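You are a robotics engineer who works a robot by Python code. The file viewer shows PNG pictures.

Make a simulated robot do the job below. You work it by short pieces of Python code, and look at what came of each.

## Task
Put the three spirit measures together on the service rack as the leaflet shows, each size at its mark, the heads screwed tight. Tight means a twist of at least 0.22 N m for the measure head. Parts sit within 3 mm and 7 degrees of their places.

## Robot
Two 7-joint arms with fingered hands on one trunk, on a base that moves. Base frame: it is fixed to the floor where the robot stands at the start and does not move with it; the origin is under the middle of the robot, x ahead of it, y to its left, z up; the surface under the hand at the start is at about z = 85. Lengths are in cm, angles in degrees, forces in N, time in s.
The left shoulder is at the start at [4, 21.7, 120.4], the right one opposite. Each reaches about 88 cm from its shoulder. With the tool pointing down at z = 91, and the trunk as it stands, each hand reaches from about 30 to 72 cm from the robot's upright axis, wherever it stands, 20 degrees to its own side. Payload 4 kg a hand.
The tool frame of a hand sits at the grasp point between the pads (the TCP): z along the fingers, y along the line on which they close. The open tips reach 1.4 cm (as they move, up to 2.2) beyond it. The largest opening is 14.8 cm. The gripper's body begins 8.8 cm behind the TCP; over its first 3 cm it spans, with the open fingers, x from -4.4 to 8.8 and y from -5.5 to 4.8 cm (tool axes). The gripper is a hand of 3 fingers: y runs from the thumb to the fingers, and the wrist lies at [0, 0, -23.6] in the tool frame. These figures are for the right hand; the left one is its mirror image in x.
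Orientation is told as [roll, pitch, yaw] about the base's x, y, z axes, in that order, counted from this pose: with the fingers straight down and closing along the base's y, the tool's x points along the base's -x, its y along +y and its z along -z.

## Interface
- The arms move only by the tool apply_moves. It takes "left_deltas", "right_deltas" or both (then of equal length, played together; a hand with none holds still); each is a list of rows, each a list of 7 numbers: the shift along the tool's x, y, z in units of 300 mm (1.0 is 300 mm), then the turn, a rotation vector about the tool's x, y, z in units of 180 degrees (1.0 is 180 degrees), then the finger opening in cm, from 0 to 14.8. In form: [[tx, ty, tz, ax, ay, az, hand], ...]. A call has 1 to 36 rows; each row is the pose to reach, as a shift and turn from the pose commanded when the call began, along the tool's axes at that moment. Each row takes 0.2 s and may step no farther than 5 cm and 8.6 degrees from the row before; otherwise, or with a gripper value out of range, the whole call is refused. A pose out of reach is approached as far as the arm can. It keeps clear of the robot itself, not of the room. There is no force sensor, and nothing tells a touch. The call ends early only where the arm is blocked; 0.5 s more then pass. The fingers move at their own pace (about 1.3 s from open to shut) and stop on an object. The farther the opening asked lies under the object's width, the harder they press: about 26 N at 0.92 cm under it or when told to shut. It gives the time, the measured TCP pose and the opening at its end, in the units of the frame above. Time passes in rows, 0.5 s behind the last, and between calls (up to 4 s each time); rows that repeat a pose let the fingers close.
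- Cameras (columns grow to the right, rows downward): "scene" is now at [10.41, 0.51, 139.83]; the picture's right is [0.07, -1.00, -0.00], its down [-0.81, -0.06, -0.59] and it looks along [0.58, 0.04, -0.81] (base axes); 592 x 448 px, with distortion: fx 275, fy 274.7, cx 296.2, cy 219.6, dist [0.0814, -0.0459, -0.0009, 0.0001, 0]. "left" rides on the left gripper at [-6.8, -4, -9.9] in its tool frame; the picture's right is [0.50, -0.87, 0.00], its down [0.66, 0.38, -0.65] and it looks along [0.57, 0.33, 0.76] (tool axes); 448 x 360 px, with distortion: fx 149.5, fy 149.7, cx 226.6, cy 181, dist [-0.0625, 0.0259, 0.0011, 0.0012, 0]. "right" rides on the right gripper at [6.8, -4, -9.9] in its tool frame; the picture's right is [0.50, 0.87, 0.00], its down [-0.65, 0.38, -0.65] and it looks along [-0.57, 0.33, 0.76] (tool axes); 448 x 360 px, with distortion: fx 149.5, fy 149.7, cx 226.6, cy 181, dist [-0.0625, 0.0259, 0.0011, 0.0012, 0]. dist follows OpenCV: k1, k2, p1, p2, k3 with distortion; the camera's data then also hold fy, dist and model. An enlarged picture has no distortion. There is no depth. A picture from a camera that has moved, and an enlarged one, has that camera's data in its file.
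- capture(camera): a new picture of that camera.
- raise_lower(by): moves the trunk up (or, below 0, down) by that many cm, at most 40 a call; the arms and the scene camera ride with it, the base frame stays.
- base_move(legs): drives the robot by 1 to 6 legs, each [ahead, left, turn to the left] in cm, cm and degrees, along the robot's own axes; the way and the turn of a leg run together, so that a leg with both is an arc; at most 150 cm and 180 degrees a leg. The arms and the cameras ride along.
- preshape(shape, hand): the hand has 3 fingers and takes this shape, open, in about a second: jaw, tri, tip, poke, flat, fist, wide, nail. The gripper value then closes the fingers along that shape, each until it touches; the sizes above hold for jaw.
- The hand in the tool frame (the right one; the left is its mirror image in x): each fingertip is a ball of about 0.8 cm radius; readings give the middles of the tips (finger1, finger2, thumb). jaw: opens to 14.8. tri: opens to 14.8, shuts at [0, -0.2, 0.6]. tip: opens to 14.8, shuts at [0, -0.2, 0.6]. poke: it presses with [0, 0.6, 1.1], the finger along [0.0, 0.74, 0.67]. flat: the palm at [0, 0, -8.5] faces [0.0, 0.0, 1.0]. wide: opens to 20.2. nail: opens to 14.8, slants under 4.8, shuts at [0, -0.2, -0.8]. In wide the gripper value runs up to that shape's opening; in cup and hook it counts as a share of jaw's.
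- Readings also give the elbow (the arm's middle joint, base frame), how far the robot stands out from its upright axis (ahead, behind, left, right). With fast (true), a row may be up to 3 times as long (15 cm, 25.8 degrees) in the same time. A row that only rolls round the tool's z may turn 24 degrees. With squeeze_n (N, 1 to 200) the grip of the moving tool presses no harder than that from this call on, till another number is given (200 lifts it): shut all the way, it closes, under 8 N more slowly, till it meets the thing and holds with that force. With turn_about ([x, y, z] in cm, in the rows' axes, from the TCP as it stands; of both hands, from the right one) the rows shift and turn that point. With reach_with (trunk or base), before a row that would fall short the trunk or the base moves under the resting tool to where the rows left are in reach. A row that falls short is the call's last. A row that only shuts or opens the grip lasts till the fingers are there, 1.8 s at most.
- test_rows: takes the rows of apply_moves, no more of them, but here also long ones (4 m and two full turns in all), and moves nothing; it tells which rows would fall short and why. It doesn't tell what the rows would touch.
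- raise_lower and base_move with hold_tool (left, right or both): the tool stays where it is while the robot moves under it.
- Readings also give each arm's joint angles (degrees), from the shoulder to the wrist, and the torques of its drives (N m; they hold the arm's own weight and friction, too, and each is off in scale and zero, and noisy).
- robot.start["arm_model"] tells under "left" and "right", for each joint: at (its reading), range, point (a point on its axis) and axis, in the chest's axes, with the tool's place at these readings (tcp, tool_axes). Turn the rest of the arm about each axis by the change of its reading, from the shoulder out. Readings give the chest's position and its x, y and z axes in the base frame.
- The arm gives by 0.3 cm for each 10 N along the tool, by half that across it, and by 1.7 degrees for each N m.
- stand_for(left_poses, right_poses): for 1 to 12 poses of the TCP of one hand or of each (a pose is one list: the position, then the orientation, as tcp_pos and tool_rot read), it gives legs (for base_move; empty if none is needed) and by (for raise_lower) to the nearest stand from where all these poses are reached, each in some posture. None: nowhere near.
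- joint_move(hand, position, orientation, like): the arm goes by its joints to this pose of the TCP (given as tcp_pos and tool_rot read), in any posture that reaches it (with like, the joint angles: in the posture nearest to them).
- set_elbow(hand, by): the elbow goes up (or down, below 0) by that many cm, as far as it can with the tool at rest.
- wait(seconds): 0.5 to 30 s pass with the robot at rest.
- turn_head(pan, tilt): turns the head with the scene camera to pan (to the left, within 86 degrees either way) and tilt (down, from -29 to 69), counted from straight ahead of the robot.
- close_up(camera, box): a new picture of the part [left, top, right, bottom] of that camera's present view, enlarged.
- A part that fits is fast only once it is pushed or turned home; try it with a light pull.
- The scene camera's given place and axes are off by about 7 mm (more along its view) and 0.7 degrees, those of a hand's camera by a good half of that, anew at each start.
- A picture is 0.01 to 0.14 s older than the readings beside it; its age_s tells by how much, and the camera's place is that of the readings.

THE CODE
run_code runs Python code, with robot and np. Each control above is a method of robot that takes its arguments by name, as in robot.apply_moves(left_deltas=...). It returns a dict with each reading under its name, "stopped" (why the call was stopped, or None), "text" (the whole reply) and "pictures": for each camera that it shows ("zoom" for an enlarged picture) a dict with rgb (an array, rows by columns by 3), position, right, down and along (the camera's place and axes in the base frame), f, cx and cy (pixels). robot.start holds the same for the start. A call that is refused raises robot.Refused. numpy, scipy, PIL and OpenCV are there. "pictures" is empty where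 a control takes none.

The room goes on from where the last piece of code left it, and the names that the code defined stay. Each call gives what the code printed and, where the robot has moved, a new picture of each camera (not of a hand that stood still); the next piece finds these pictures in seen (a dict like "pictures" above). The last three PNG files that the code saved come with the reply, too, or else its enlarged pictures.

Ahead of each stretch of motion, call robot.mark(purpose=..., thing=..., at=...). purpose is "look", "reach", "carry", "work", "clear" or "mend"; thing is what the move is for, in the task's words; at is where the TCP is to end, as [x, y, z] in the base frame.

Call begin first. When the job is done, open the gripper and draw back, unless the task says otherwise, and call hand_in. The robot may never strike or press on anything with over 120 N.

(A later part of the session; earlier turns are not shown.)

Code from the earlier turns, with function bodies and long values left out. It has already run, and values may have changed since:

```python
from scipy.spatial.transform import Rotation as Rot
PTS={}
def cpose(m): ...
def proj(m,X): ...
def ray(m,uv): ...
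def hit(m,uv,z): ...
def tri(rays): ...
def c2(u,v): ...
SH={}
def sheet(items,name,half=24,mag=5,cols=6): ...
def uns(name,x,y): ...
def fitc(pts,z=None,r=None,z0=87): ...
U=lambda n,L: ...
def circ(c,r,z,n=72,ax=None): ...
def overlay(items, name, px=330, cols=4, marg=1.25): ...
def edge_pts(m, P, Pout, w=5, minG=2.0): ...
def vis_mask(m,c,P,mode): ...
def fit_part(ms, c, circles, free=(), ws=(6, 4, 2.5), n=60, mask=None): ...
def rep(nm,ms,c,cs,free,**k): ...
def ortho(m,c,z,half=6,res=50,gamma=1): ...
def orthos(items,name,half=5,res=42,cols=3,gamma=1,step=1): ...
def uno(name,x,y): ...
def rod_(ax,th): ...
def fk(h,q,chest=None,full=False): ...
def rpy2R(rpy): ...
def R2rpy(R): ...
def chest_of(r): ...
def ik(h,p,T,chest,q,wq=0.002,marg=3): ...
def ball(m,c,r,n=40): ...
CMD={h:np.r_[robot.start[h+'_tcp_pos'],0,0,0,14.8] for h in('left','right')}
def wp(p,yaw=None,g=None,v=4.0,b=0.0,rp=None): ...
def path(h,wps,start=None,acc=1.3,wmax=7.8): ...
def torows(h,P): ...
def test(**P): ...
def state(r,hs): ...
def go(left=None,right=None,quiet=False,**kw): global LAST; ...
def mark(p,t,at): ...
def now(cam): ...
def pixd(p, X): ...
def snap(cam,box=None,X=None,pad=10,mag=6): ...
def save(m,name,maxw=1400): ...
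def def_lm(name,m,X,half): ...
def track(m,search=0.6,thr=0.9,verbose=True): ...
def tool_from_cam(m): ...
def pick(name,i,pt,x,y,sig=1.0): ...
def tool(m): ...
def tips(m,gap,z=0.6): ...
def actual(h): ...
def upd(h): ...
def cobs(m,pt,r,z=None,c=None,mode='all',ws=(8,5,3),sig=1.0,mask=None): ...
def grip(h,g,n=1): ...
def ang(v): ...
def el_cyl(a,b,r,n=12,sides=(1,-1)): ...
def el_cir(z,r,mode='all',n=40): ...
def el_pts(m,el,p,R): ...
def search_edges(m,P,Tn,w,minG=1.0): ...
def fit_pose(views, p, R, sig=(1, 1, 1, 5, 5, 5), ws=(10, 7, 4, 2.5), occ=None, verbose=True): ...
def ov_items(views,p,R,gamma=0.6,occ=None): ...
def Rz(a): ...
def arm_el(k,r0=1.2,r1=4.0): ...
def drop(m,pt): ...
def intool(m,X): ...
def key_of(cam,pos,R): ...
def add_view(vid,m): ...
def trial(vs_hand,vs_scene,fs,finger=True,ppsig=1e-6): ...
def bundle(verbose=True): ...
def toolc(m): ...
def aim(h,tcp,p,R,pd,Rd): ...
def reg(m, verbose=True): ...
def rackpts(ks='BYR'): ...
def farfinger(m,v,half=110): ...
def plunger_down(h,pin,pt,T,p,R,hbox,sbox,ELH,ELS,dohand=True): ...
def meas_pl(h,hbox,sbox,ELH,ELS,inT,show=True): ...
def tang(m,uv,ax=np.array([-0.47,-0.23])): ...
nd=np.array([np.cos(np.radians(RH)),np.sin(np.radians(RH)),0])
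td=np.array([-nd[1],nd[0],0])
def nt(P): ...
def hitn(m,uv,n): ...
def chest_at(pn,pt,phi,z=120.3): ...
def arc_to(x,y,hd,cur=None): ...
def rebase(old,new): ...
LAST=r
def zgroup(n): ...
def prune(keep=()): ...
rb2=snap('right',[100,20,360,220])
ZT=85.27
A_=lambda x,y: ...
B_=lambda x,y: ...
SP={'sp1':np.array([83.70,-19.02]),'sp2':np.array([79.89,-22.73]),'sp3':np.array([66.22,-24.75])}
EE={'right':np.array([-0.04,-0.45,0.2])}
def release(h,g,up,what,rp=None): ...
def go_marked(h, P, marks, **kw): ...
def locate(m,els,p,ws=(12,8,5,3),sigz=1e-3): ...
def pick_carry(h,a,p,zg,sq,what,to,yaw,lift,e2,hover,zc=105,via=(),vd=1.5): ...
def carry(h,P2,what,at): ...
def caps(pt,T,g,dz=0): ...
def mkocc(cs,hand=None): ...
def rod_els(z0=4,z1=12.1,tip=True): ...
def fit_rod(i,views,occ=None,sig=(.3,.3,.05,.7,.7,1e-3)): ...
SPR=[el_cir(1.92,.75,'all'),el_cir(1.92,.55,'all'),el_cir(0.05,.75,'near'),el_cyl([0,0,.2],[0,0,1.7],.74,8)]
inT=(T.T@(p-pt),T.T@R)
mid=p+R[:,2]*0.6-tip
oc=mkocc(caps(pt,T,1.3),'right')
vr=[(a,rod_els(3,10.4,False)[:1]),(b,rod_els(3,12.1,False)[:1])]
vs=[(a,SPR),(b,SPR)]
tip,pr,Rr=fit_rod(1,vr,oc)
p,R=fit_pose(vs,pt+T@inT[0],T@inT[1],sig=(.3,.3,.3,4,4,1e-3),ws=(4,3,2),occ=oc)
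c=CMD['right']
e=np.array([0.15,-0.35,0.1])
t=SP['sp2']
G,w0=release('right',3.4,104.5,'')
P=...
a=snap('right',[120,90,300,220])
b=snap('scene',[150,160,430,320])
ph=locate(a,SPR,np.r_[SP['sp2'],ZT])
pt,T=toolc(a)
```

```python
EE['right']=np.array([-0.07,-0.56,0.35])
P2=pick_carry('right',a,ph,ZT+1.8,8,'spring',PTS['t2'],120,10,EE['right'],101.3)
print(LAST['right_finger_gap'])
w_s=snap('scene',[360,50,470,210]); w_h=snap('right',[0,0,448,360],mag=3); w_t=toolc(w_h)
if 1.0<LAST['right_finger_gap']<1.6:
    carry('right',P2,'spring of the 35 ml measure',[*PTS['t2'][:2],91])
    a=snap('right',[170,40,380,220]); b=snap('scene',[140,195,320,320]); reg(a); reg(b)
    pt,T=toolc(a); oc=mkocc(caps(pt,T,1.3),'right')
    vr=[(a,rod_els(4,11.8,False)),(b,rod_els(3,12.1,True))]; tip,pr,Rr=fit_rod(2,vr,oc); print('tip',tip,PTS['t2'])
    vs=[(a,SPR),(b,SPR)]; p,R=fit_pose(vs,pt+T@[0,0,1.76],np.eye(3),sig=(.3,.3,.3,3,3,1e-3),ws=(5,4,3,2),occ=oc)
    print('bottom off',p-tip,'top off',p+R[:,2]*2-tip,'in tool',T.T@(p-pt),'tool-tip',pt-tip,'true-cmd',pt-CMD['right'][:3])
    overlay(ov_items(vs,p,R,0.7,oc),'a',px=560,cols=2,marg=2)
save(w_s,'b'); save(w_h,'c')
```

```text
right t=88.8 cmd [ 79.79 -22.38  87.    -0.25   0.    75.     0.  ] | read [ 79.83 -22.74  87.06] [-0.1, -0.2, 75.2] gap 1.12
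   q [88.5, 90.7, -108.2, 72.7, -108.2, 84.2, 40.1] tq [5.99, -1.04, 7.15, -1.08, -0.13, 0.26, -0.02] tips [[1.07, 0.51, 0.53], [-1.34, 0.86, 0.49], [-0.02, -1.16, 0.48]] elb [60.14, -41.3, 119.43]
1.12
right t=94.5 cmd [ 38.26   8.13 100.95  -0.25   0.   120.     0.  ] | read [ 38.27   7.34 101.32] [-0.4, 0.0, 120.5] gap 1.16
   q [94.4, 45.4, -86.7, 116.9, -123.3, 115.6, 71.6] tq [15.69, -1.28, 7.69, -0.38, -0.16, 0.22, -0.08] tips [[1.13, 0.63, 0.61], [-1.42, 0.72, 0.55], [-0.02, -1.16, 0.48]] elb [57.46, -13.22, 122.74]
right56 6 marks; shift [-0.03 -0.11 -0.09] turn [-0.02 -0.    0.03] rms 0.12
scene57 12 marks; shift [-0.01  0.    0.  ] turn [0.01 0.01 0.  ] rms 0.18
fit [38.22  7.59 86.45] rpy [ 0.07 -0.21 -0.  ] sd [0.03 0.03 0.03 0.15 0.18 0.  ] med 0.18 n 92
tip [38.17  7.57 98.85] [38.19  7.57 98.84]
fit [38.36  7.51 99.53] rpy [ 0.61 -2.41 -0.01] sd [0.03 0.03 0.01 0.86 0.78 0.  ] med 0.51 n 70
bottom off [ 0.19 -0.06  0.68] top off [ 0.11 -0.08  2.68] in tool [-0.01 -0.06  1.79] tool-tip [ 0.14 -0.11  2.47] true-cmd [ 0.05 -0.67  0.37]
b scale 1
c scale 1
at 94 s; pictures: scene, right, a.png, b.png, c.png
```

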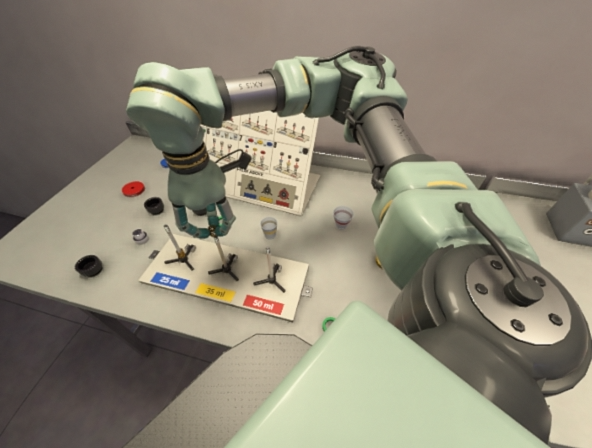

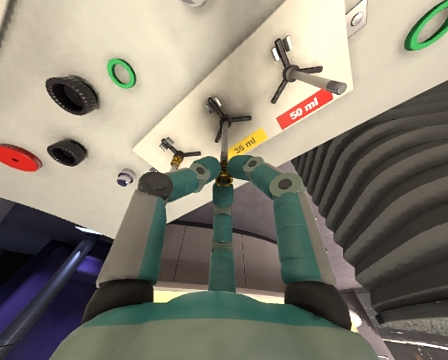

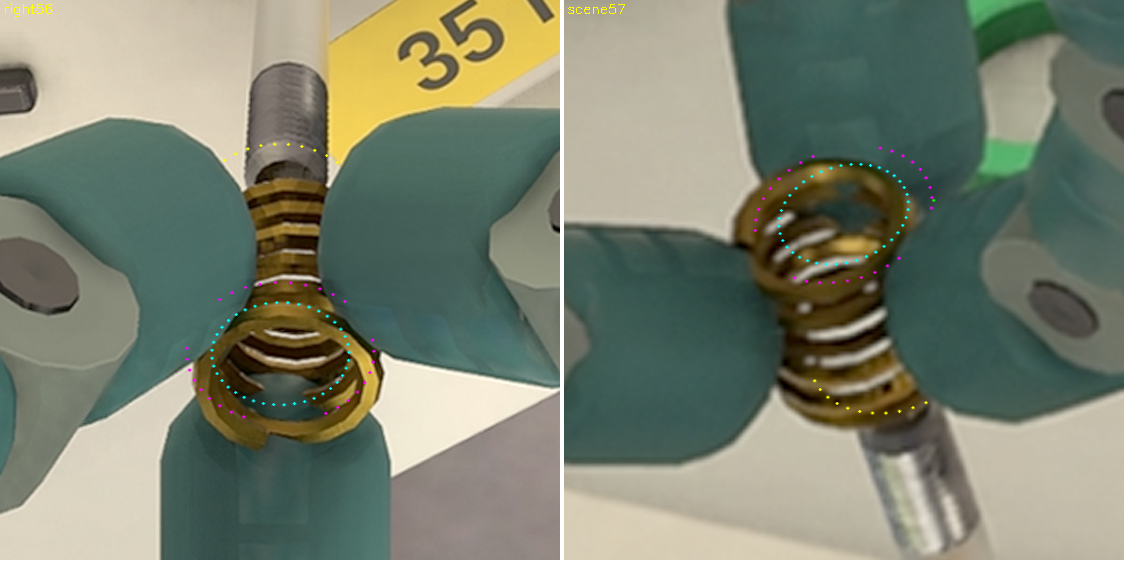

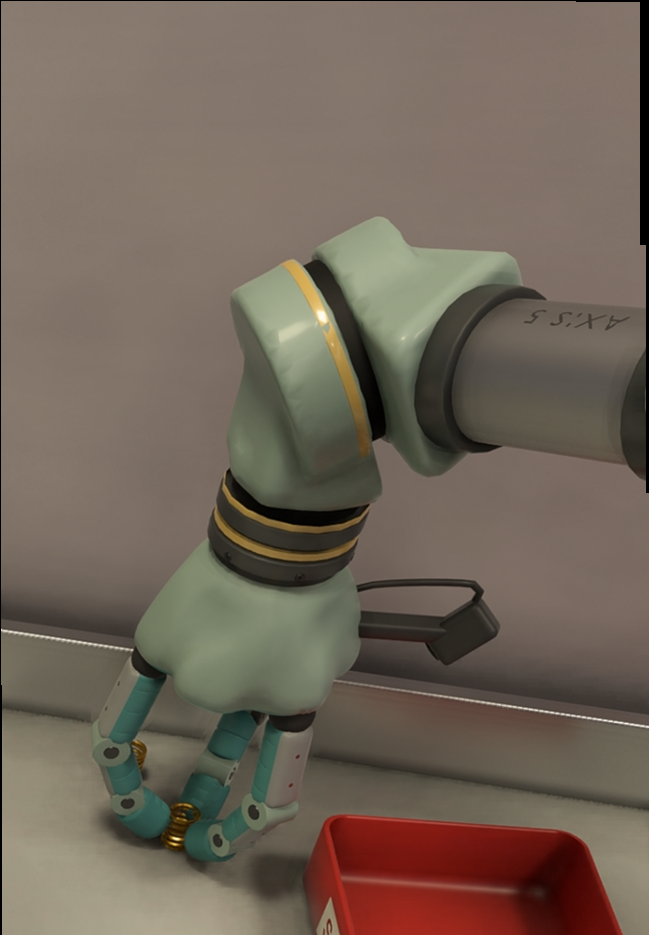

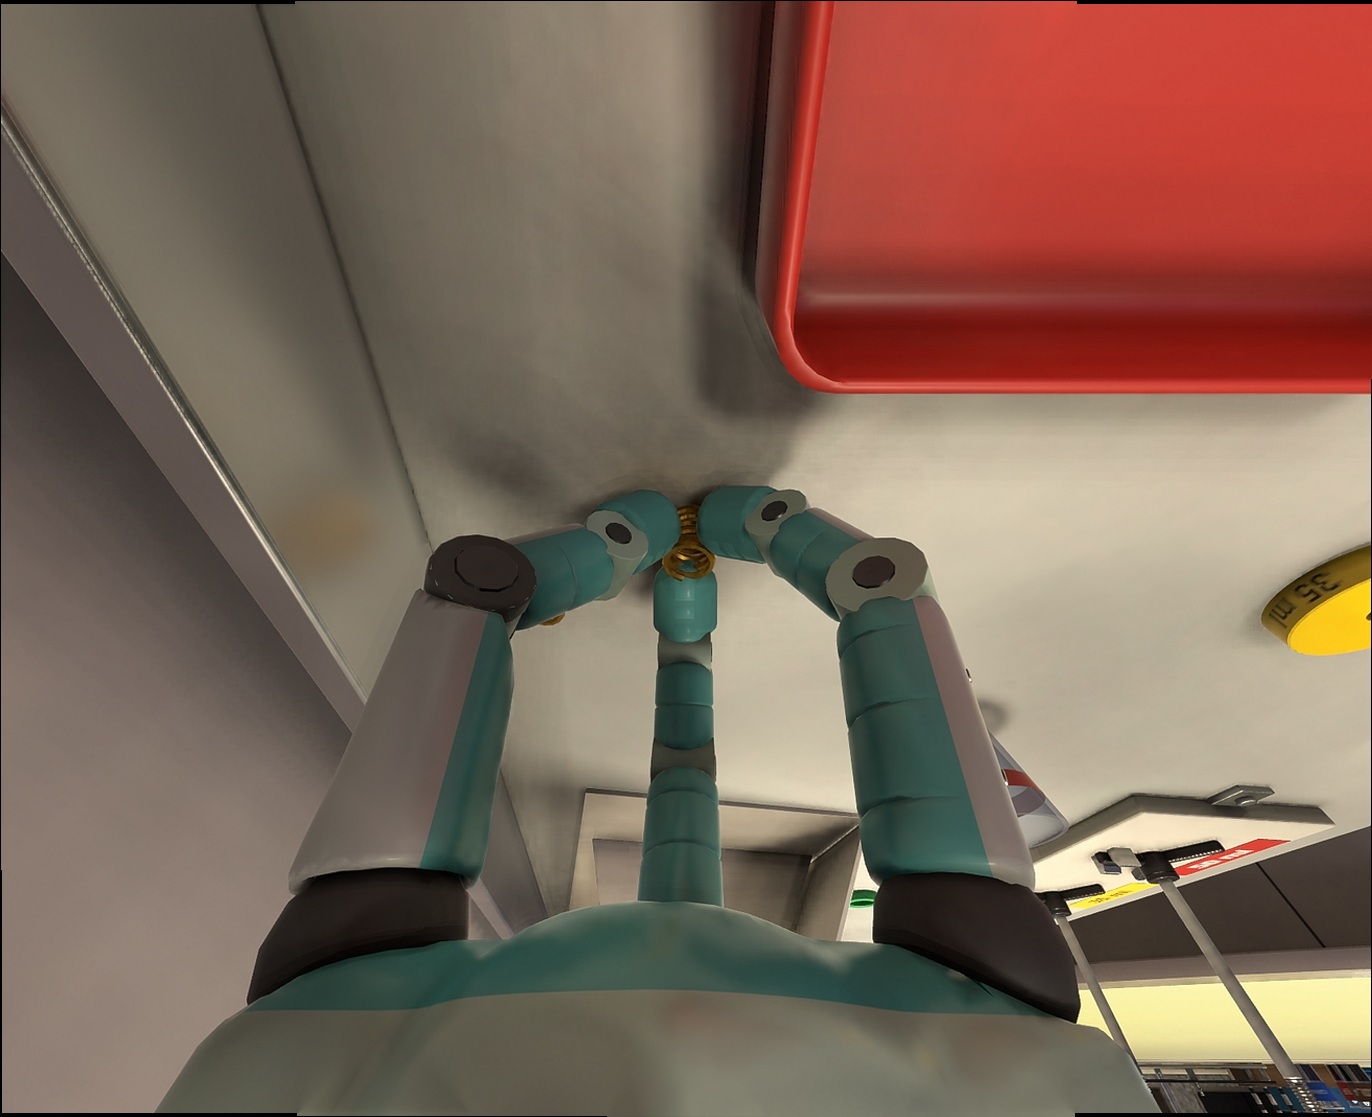

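```python
_ov=overlay
def overlay(items,name,px=330,cols=4,marg=1.25):
    tr=[]
    for it in items:
        al=np.vstack([proj(it[1],c) for c in it[2]]); lo,hi=al.min(0),al.max(0); ce=(lo+hi)/2; half=max(hi-lo)/2*marg+4; tr.append((it[1],ce-half,px/(2*half)))
    SH[name]=('v',tr,px,cols); _ov(items,name,px,cols,marg)
def unv(name,x,y):
    _,tr,px,cols=SH[name]; m,o,mag=tr[int(y//(px+4))*cols+int(x//(px+4))]; return m,o+np.array([x%(px+4),y%(px+4)])/mag
overlay(ov_items(vs,p,R,0.7,oc),'a',px=560,cols=2,marg=2)
top,err=tri([ray(*unv('a',287,375)),ray(*unv('a',826,227))]); print(top,err)
p,R=fit_pose(vs,top-[0,0,1.92],np.eye(3),sig=(.3,.3,.3,4,4,1e-3),ws=(4,3,2),occ=oc)
print('bottom off',p-tip,'top off',p+R[:,2]*2-tip,'in tool',T.T@(p-pt))
overlay(ov_items(vs,p,R,0.7,oc),'a',px=560,cols=2,marg=2)
```

```text
[ 38.09   7.53 101.47] [0.0059252027218881075, 0.005925202721907316]
fit [38.09  7.54 99.56] rpy [-0.03 -0.84  0.  ] sd [0.02 0.04 0.01 1.08 0.75 0.  ] med 0.43 n 86
bottom off [-0.09 -0.04  0.71] top off [-0.11 -0.04  2.71] in tool [-0.18  0.16  1.76]
at 94 s; pictures: a.png
```

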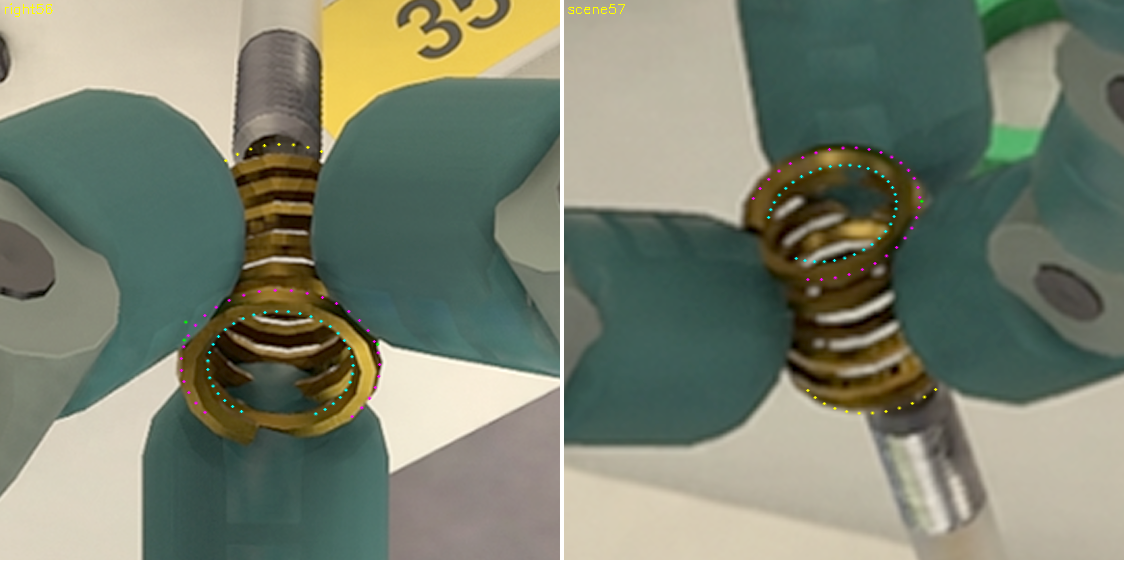

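```python
c=CMD['right']; d=np.array([0.11,0.0])
go(right=path('right',[wp(c[:3]+[*d,-0.35],v=0.4,b=0.15),wp(c[:3]+[*d,-2.0],v=0.6,b=0.5),wp([c[0]+d[0],c[1]+d[1],90.75],v=2.0)]))
a=snap('right',[190,100,260,290],mag=4); save(a,'c')
print('splash top face',[nt(hit(w_h,q,89.4)) for q in [(5,120),(360,700),(5,258),(350,732)]],'foot',[nt(hit(w_h,q,ZT)) for q in [(262,10),(425,535)]])
wc=w_t[0]-w_t[1][:,2]*23.6; u=proj(w_s,wc); print(u,w_s['f']/((wc-cpose(w_s)[0])@cpose(w_s)[1][:,2]))
print(nt(np.r_[SP['sp1'],0]))
```

```text
right t=96.8 cmd [ 38.37   8.13  90.75  -0.25   0.   120.     0.  ] | read [38.46  7.5  91.  ] [-0.3, 0.0, 120.5] gap 1.16
   q [83.5, 45.1, -91.8, 116.1, -130.1, 104.3, 76.6] tq [15.8, -0.66, 7.63, 0.3, -0.35, 0.09, 0.03] tips [[1.19, 0.53, 0.52], [-1.28, 0.79, 0.47], [-0.02, -1.06, 0.61]] elb [57.51, -12.72, 116.84]
c scale 1
splash top face [array([ 85.45, -40.05,  89.4 ]), array([ 85.68, -27.  ,  89.4 ]), array([ 86.67, -38.47,  89.4 ]), array([ 86.72, -24.82,  89.4 ])] foot [array([ 84.57, -41.73,  85.27]), array([ 84.69, -30.48,  85.27])]
[336.58 358.31] 25.782099970210815
[ 80.6 -29.5   0. ]
at 97 s; pictures: scene, right, c.png
```

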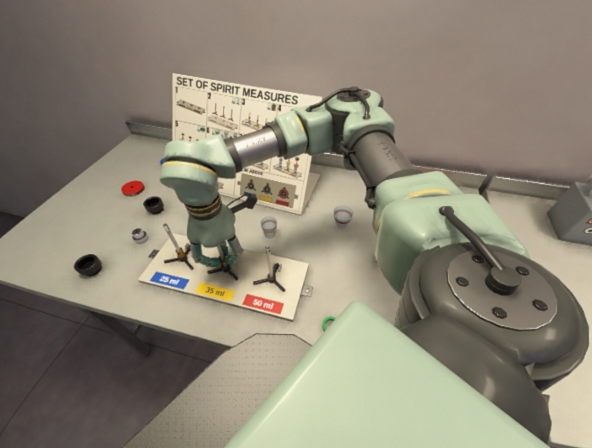

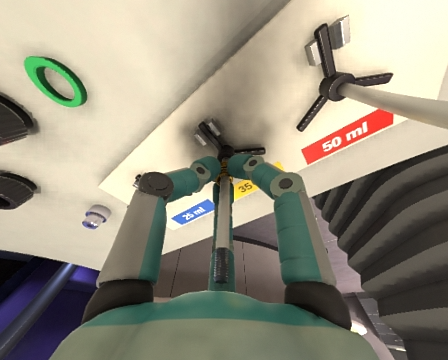

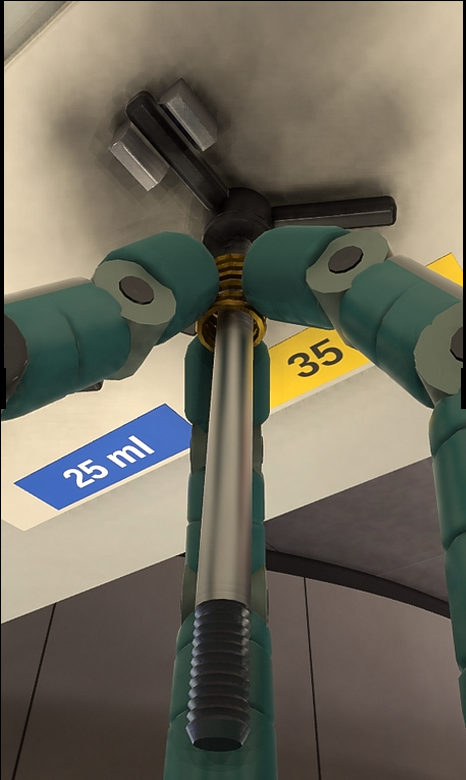

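```python
pt,T=w_t
def loc(m,uv,az,w):
    d=np.array([np.cos(np.radians(az)),np.sin(np.radians(az)),0]); s=np.array([-d[1],d[0],0]); o,r_=ray(m,uv); o=T.T@(o-pt); r_=T.T@r_
    sg=np.sign(o@s); X=o+r_*(sg*w-o@s)/(r_@s); return np.array([X@d,X[2]])
for w in (0.9,1.1,1.3):
    print(w,'f1 pip',loc(w_h,(874,571),30,w),loc(w_s,(253,814),30,w),'f1 dip',loc(w_h,(775,511),30,w),loc(w_s,(218,842),30,w),'th pip',loc(w_h,(486,565),270,w),'edge',loc(w_h,(426,580),270,w),'th dip',loc(w_h,(618,533),270,w),'f1 edge',loc(w_h,(930,565),30,w))
pt,T=toolc(rb2)
w=1.1; print('open 3.5: f1 pip',loc(rb2,np.array((1089,860))/.8594,30,w),'edge',loc(rb2,np.array((1195,850))/.8594,30,w),'th pip',loc(rb2,np.array((205,848))/.8594,270,1.2),'edge',loc(rb2,np.array((90,870))/.8594,270,1.2),'dips',loc(rb2,np.array((906,740))/.8594,30,w),loc(rb2,np.array((460,774))/.8594,270,w))
o,d=ray(w_h,(360,700)); print('splash top',o+d*(84.66-o@nd)/(d@nd)); o,d=ray(w_h,(5,120)); print(o+d*(84.6-o@nd)/(d@nd))
print([nt(hit(rb2,np.array(q)/.8594,ZT)) for q in [(330,5),(190,440)]],[nt(hit(rb2,np.array(q)/.8594,90.3)) for q in [(215,5),(60,600)]])
```

```text
0.9 f1 pip [ 4.46 -4.17] [ 4.6  -4.19] f1 dip [ 2.99 -1.27] [ 3.22 -1.29] th pip [ 4.49 -4.09] edge [ 5.17 -4.84] th dip [ 2.3  -1.71] f1 edge [ 5.29 -4.47]
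1.1 f1 pip [ 4.46 -4.36] [ 4.78 -4.4 ] f1 dip [ 3.03 -1.55] [ 3.39 -1.51] th pip [ 4.48 -4.28] edge [ 5.13 -5.  ] th dip [ 2.35 -1.97] f1 edge [ 5.27 -4.65]
1.3 f1 pip [ 4.46 -4.55] [ 4.95 -4.61] f1 dip [ 3.08 -1.84] [ 3.57 -1.73] th pip [ 4.46 -4.46] edge [ 5.1  -5.16] th dip [ 2.4  -2.22] f1 edge [ 5.24 -4.83]
open 3.5: f1 pip [ 5.31 -4.57] edge [ 6.08 -4.88] th pip [ 5.44 -4.66] edge [ 6.04 -5.3 ] dips [ 4.18 -1.6 ] [ 3.6 -2. ]
splash top [ 87.61 -17.65  90.3 ]
[ 89.01 -29.05  90.17]
[array([ 84.75, -28.85,  85.27]), array([ 84.69, -17.82,  85.27])] [array([ 84.8 , -28.07,  90.3 ]), array([ 84.79, -14.21,  90.3 ])]
at 97 s; pictures: none, as the robot has not moved
```

```python
Rt=Rot.from_rotvec(np.radians(-5)*td).as_matrix()@rpy2R([-0.2,0.15,37]); e3=R2rpy(Rt); print(e3,Rt[:,2])
e=np.array([0.08,-0.39,0.07]); t=np.r_[SP['sp1'],0]; G,w0=release('right',2.8,104.5,'')
P=np.vstack([G,path('right',[w0,wp(t-2.2*nd+[0,0,99]-e,yaw=e3[2],rp=e3[:2],b=5),wp(t-0.35*nd+[0,0,ZT+5]-e,v=1.8)],start=G[-1])]); print(len(P),test(right=P))
mark('reach','spring',[t[0],t[1],ZT+1.8]); go(right=P)
a=snap('right',[100,70,320,240]); b=snap('scene',[150,130,430,320]); reg(b)
ph=locate(a,SPR,np.r_[SP['sp1'],ZT]); pt,T=toolc(a); print('tool',pt,R2rpy(T),'true-cmd',pt-CMD['right'][:3],'rel',ph-pt)
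save(a,'b'); save(b,'c'); overlay(ov_items([(a,SPR)],ph,np.eye(3),1),'a',px=400,cols=1,marg=1.3)
```

```text
[-2.68 -4.19 37.09] [ 0.09  0.01 -1.  ]
25 every row is in reach
right fingertips at the last pose, as now bent (base frame): [[82.2, -19.2, 89.7], [84.0, -17.6, 89.9], [84.1, -19.9, 89.8]]
right t=103.8 cmd [ 83.27 -18.67  90.2   -2.68  -4.19  37.09   2.8 ] | read [ 83.52 -19.09  90.34] [-2.5, -4.0, 37.2] gap 2.77
   q [80.0, 85.4, -92.5, 65.7, -114.9, 88.8, 75.9] tq [8.52, 2.7, 7.28, -0.55, -0.29, 0.33, 0.01] tips [[1.92, 1.11, 0.6], [-1.95, 1.16, 0.56], [-0.01, -2.16, 0.61]] elb [61.16, -38.17, 119.42]
scene60 12 marks; shift [-0.01  0.   -0.  ] turn [ 0.01  0.01 -0.01] rms 0.29
fit [ 83.66 -19.02  85.27] rpy [ 0. -0. -0.] sd [0.01 0.01 0.   0.   0.   0.  ] med 0.8 n 83
tool [ 83.46 -19.05  90.48] [-2.51 -4.06 37.33] true-cmd [ 0.19 -0.38  0.28] rel [ 0.19  0.03 -5.21]
b scale 1
c scale 0.8439
at 104 s; pictures: scene, right, b.png, c.png, a.png
```

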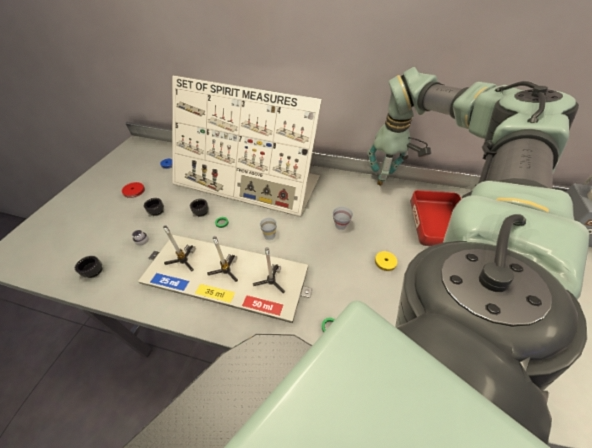

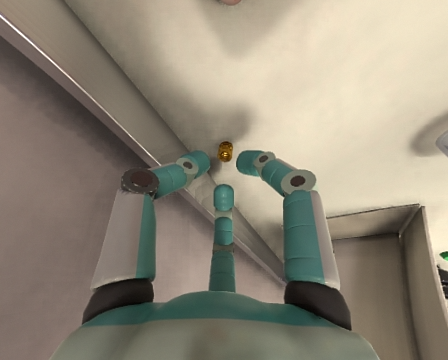

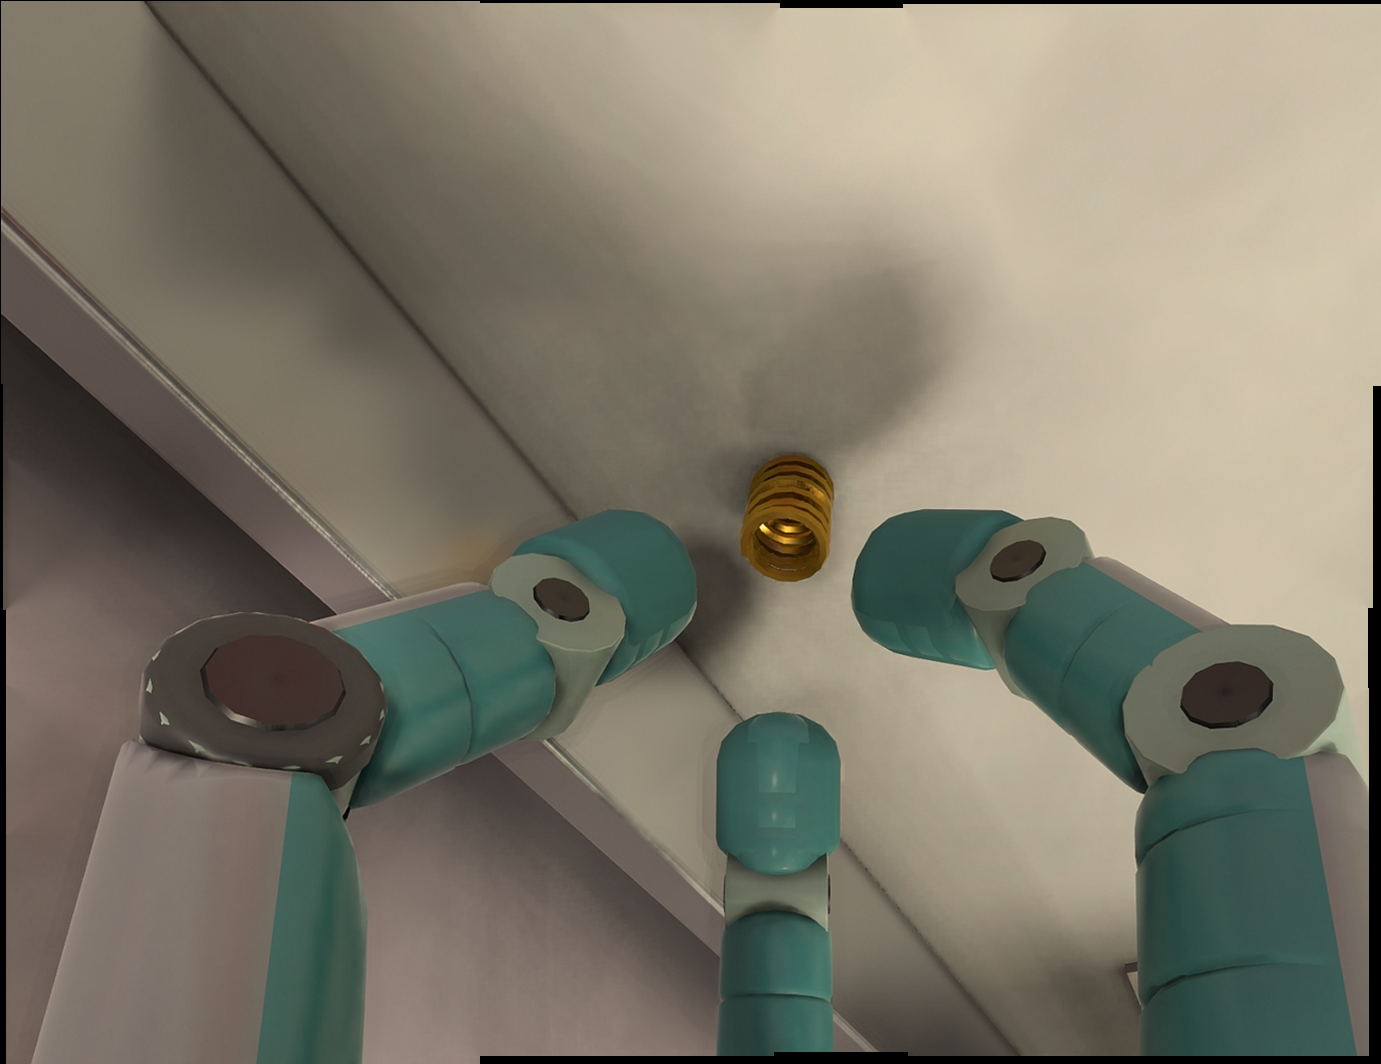

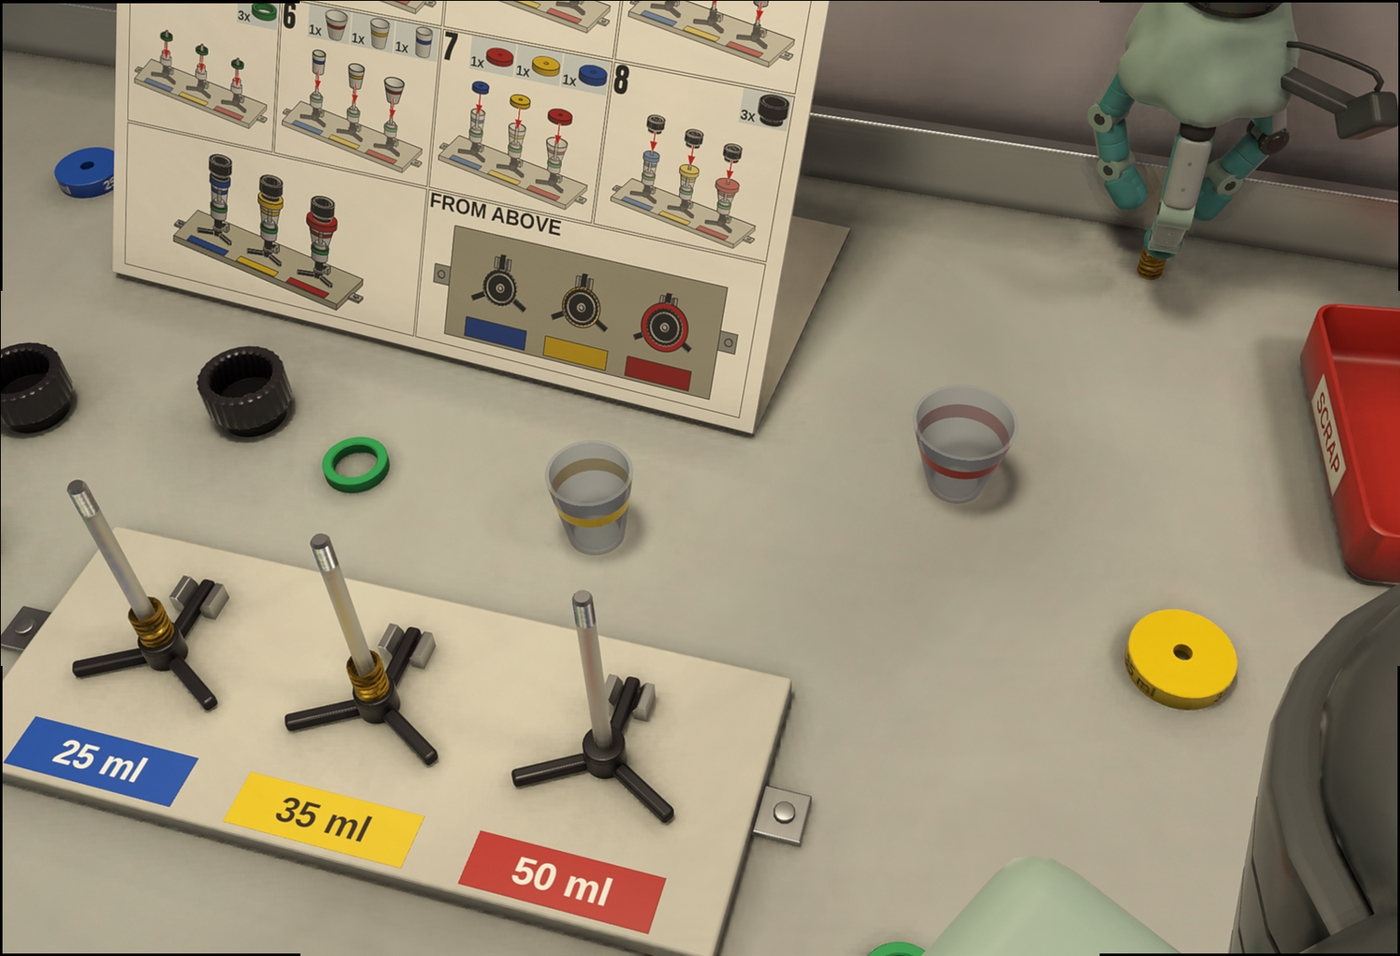

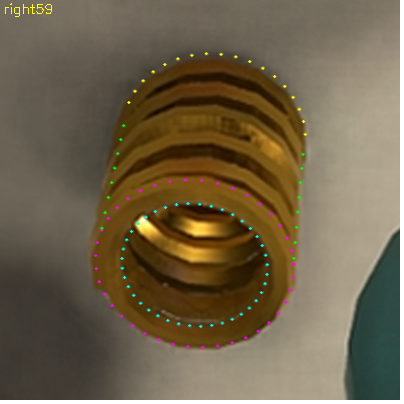

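```python
P2=pick_carry('right',a,ph-0.05*nd,ZT+1.82,8,'spring',PTS['t3'],112,10,EE['right'],101.3,vd=1.2)
a=snap('right',[190,120,260,200]); pt,T=toolc(a); oc=mkocc(caps(pt,T,1.3),'right')
p,R=fit_pose([(a,SPR)],pt+T@[0,0,0.6]-[0,0,1.2],np.eye(3),sig=(.3,.3,.1,5,5,1e-3),ws=(8,5,3,2),occ=oc); print(pt,T.T@(p-pt))
overlay(ov_items([(a,SPR)],p,R,0.7,oc),'a',px=560,cols=1,marg=2)
```

```text
right t=106.4 cmd [ 83.42 -18.65  86.81  -2.68  -4.19  37.09   0.  ] | read [ 83.56 -18.9   86.81] [-2.4, -3.9, 37.3] gap 1.25
   q [74.7, 83.8, -93.7, 63.9, -109.6, 81.3, 78.4] tq [8.13, 3.77, 6.75, -1.06, -0.19, 0.25, -0.02] tips [[1.22, 0.73, 0.61], [-1.08, 0.59, 0.5], [-0.05, -1.27, 0.52]] elb [61.16, -36.92, 118.64]
fit [ 83.66 -18.97  85.18] rpy [-0.99 -6.12  0.05] sd [0.07 0.05 0.06 0.65 1.68 0.  ] med 0.47 n 38
[ 83.49 -18.92  86.94] [ 0.02 -0.07  1.77]
at 106 s; pictures: scene, right, a.png
```

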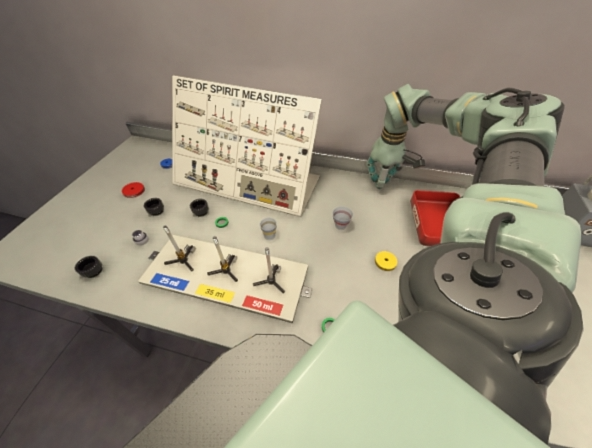

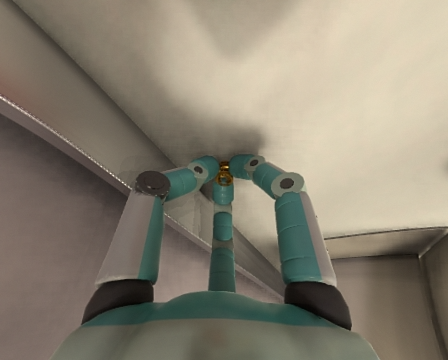

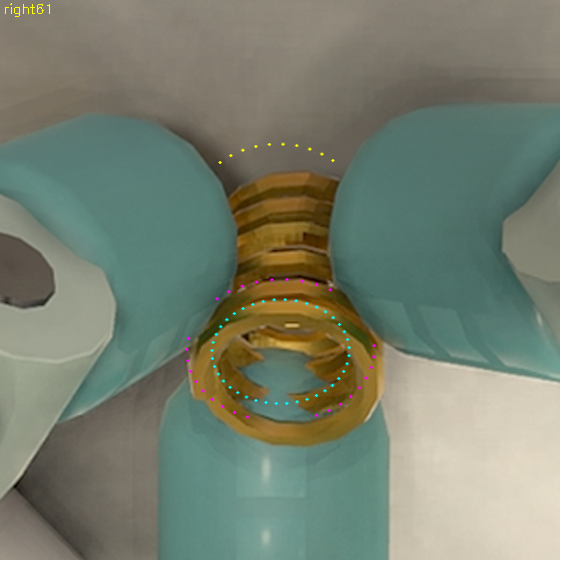

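```python
c=CMD['right'].copy(); e2=EE['right']; to=PTS['t3']
P2=path('right',[wp(c[:3]+[0,0,10]-1.5*nd,v=2.5,b=4),wp(np.r_[to[:2],105]-e2,yaw=112,rp=(-0.2,0),b=2),wp(np.r_[to[:2],101.3]-e2,v=1.2)])
carry('right',P2,'spring of the 50 ml measure',[*to[:2],91])
a=snap('right',[170,40,380,220]); b=snap('scene',[140,195,320,320]); reg(a); reg(b)
pt,T=toolc(a); oc=mkocc(caps(pt,T,1.3),'right')
vr=[(a,rod_els(4,11.8,False)),(b,rod_els(3,12.1,True))]; tip,pr,Rr=fit_rod(3,vr,oc); print('tip',tip,PTS['t3'])
vs=[(a,SPR),(b,SPR)]; p,R=fit_pose(vs,pt+T@[-0.05,0.05,1.62],np.eye(3),sig=(.3,.3,.3,3,3,1e-3),ws=(6,4,3,2),occ=oc)
print('bottom off',p-tip,'top off',p+R[:,2]*2-tip,'in tool',T.T@(p-pt),'tool-tip',pt-tip,'true-cmd',pt-CMD['right'][:3])
overlay(ov_items(vs,p,R,0.7,oc),'a',px=560,cols=2,marg=2)
```

```text
right t=111.6 cmd [ 39.69  -2.71 100.95  -0.2    0.   112.     0.  ] | read [ 39.69  -3.42 101.3 ] [0.1, -0.2, 112.3] gap 1.29
   q [89.0, 59.5, -78.3, 136.9, -123.7, 120.5, 83.1] tq [12.01, -0.67, 6.71, -0.58, -0.13, 0.24, -0.08] tips [[1.21, 0.66, 0.44], [-1.08, 0.59, 0.5], [-0.05, -1.27, 0.52]] elb [61.01, -21.22, 120.9]
right62 4 marks; shift [-0.05 -0.01  0.01] turn [-0.01  0.01  0.01] rms 0.08
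scene63 12 marks; shift [-0.01  0.    0.  ] turn [0.01 0.01 0.  ] rms 0.2
fit [39.61 -3.29 86.47] rpy [ 0.01 -0.13 -0.  ] sd [0.03 0.02 0.03 0.14 0.18 0.  ] med 0.17 n 94
tip [39.58 -3.3  98.87] [39.62 -3.27 98.8 ]
fit [39.51 -3.21 99.77] rpy [2.52 0.42 0.01] sd [0.03 0.03 0.01 0.82 0.81 0.  ] med 0.47 n 102
bottom off [-0.07  0.09  0.91] top off [-0.05 -0.    2.91] in tool [-0.07  0.03  1.55] tool-tip [-0.01  0.03  2.46] true-cmd [-0.12 -0.55  0.37]
at 112 s; pictures: scene, right, a.png
```

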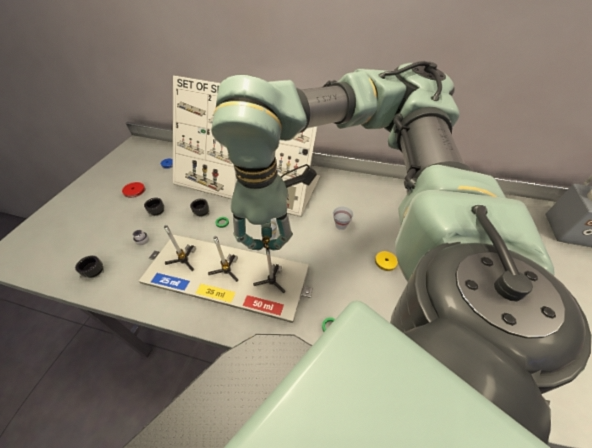

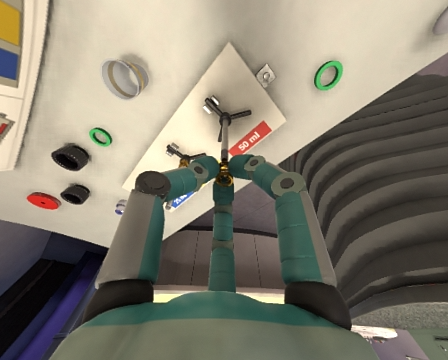

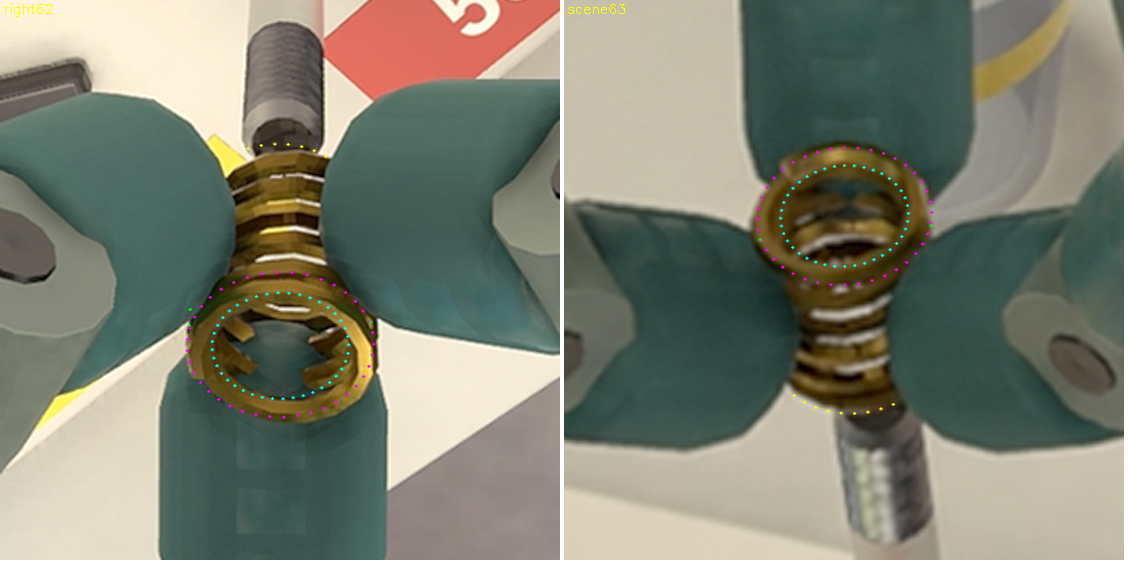

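```python
c=CMD['right']; d=np.array([0.05,-0.06])
go(right=path('right',[wp(c[:3]+[*d,-0.45],v=0.4,b=0.15),wp(c[:3]+[*d,-2.2],v=0.6,b=0.5),wp([c[0]+d[0],c[1]+d[1],90.7],v=2.0)]))
a=snap('right',[190,100,260,290],mag=4); save(a,'c')
```

```text
right t=113.9 cmd [ 39.74  -2.77  90.7   -0.2    0.   112.     0.  ] | read [39.73 -3.34 91.04] [0.1, -0.2, 112.3] gap 1.27
   q [76.2, 59.8, -86.3, 136.4, -135.5, 108.1, 88.2] tq [11.76, 0.46, 6.47, 0.65, -0.23, 0.19, 0.02] tips [[1.21, 0.66, 0.44], [-1.17, 0.57, 0.64], [0.08, -1.14, 0.49]] elb [60.64, -22.12, 115.51]
c scale 1
at 114 s; pictures: scene, right, c.png
```

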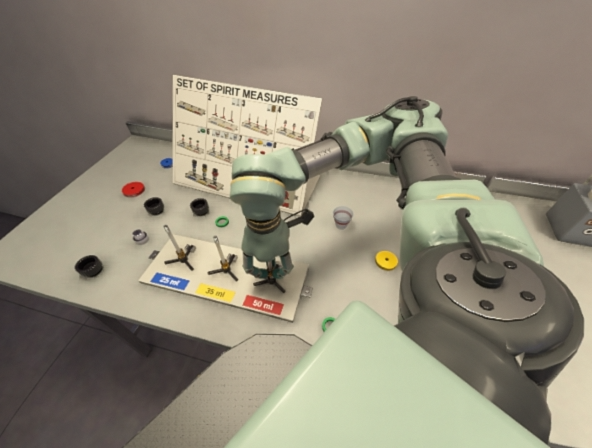

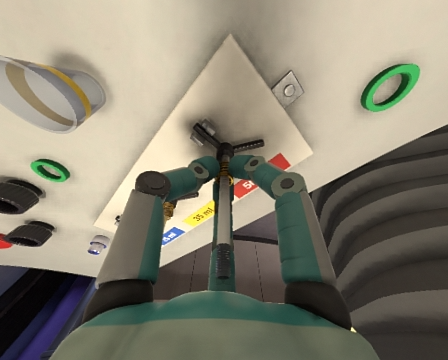

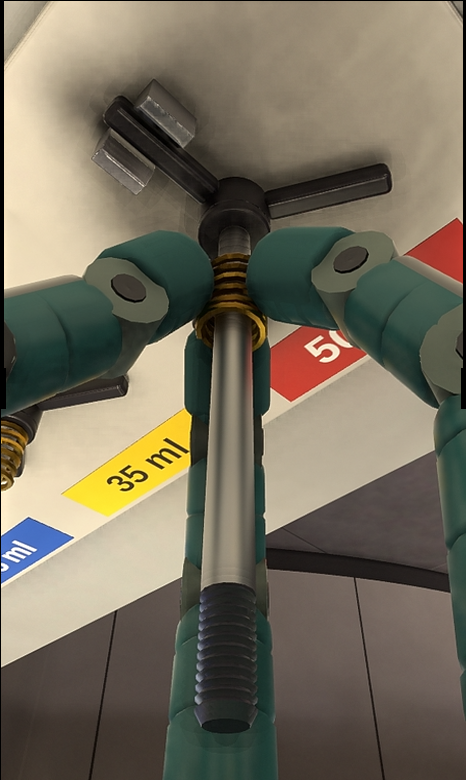

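```python
G,w0=release('right',3.4,104,'')
P=np.vstack([G,path('right',[w0,wp([45.5,-5,106],yaw=104,g=4.4)],start=G[-1])])
mark('clear','spring of the 50 ml measure',[45.5,-5,106]); go(right=P)
old=list(LAST['robot x, y, heading']); leg=arc_to(-1.3,0,0); print(leg)
mark('reach','valve body',[38.4,32.9,88.3])
r=robot.base_move(legs=[leg]); LAST=r; print(r['stopped'],r['robot x, y, heading']); rebase(old,r['robot x, y, heading'])
r=robot.turn_head(pan=2,tilt=53); LAST=r; state(r,['left','right']); upd('left'); upd('right')
sC=snap('scene',[50,120,570,340]); reg(sC); save(sC,'a',1800)
```

```text
right t=117.2 cmd [ 45.5  -5.  106.   -0.2   0.  104.    4.4] | read [ 45.67  -5.58 106.14] [0.2, -0.2, 104.4] gap 4.33
   q [98.0, 69.1, -78.4, 131.4, -120.5, 127.6, 73.0] tq [11.32, -2.34, 7.01, -1.72, -0.23, 0.39, 0.02] tips [[2.65, 1.46, 0.68], [-2.64, 1.51, 0.64], [-0.03, -3.09, 0.62]] elb [61.94, -27.71, 123.3]
[11.3, 25.6, -68.7]
None [-0.53, 0.34, -2.0]
left t=122.4 cmd [ 39.57  31.95 107.     0.     0.     2.9    5.  ] | read [ 38.7   31.49 107.17] [0.2, 0.3, 3.2] gap 5.02
   q [116.0, 66.0, -101.4, 121.9, -113.9, 117.1, -68.9] tq [7.64, -3.6, 6.17, -0.37, 0.03, 0.04, -0.01] tips [[-2.82, 1.63, 0.55], [2.8, 1.56, 0.63], [-0.01, -3.23, 0.62]] elb [21.38, 53.01, 127.79]
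right t=122.4 cmd [ 33.06 -32.39 106.    -0.2    0.    33.3    4.4 ] | read [ 32.74 -32.74 106.23] [0.1, 0.0, 33.9] gap 4.33
   q [98.1, 69.2, -78.4, 131.4, -120.6, 127.7, 73.0] tq [10.78, -2.65, 6.73, -1.55, -0.14, 0.31, -0.02] tips [[2.65, 1.46, 0.68], [-2.64, 1.51, 0.64], [-0.03, -3.09, 0.62]] elb [17.02, -55.47, 123.07]
left actual [ 38.9   31.54 107.03] [0.23 0.16 3.04] err [-0.68 -0.41  0.03]
right actual [ 32.65 -32.76 106.27] [ 0.02 -0.05 33.82] err [-0.41 -0.37  0.27]
scene65 12 marks; shift [ 0. -0.  0.] turn [-0.   -0.   -0.01] rms 0.17
a scale 0.5945
at 122 s; pictures: scene, right, left, a.png
```

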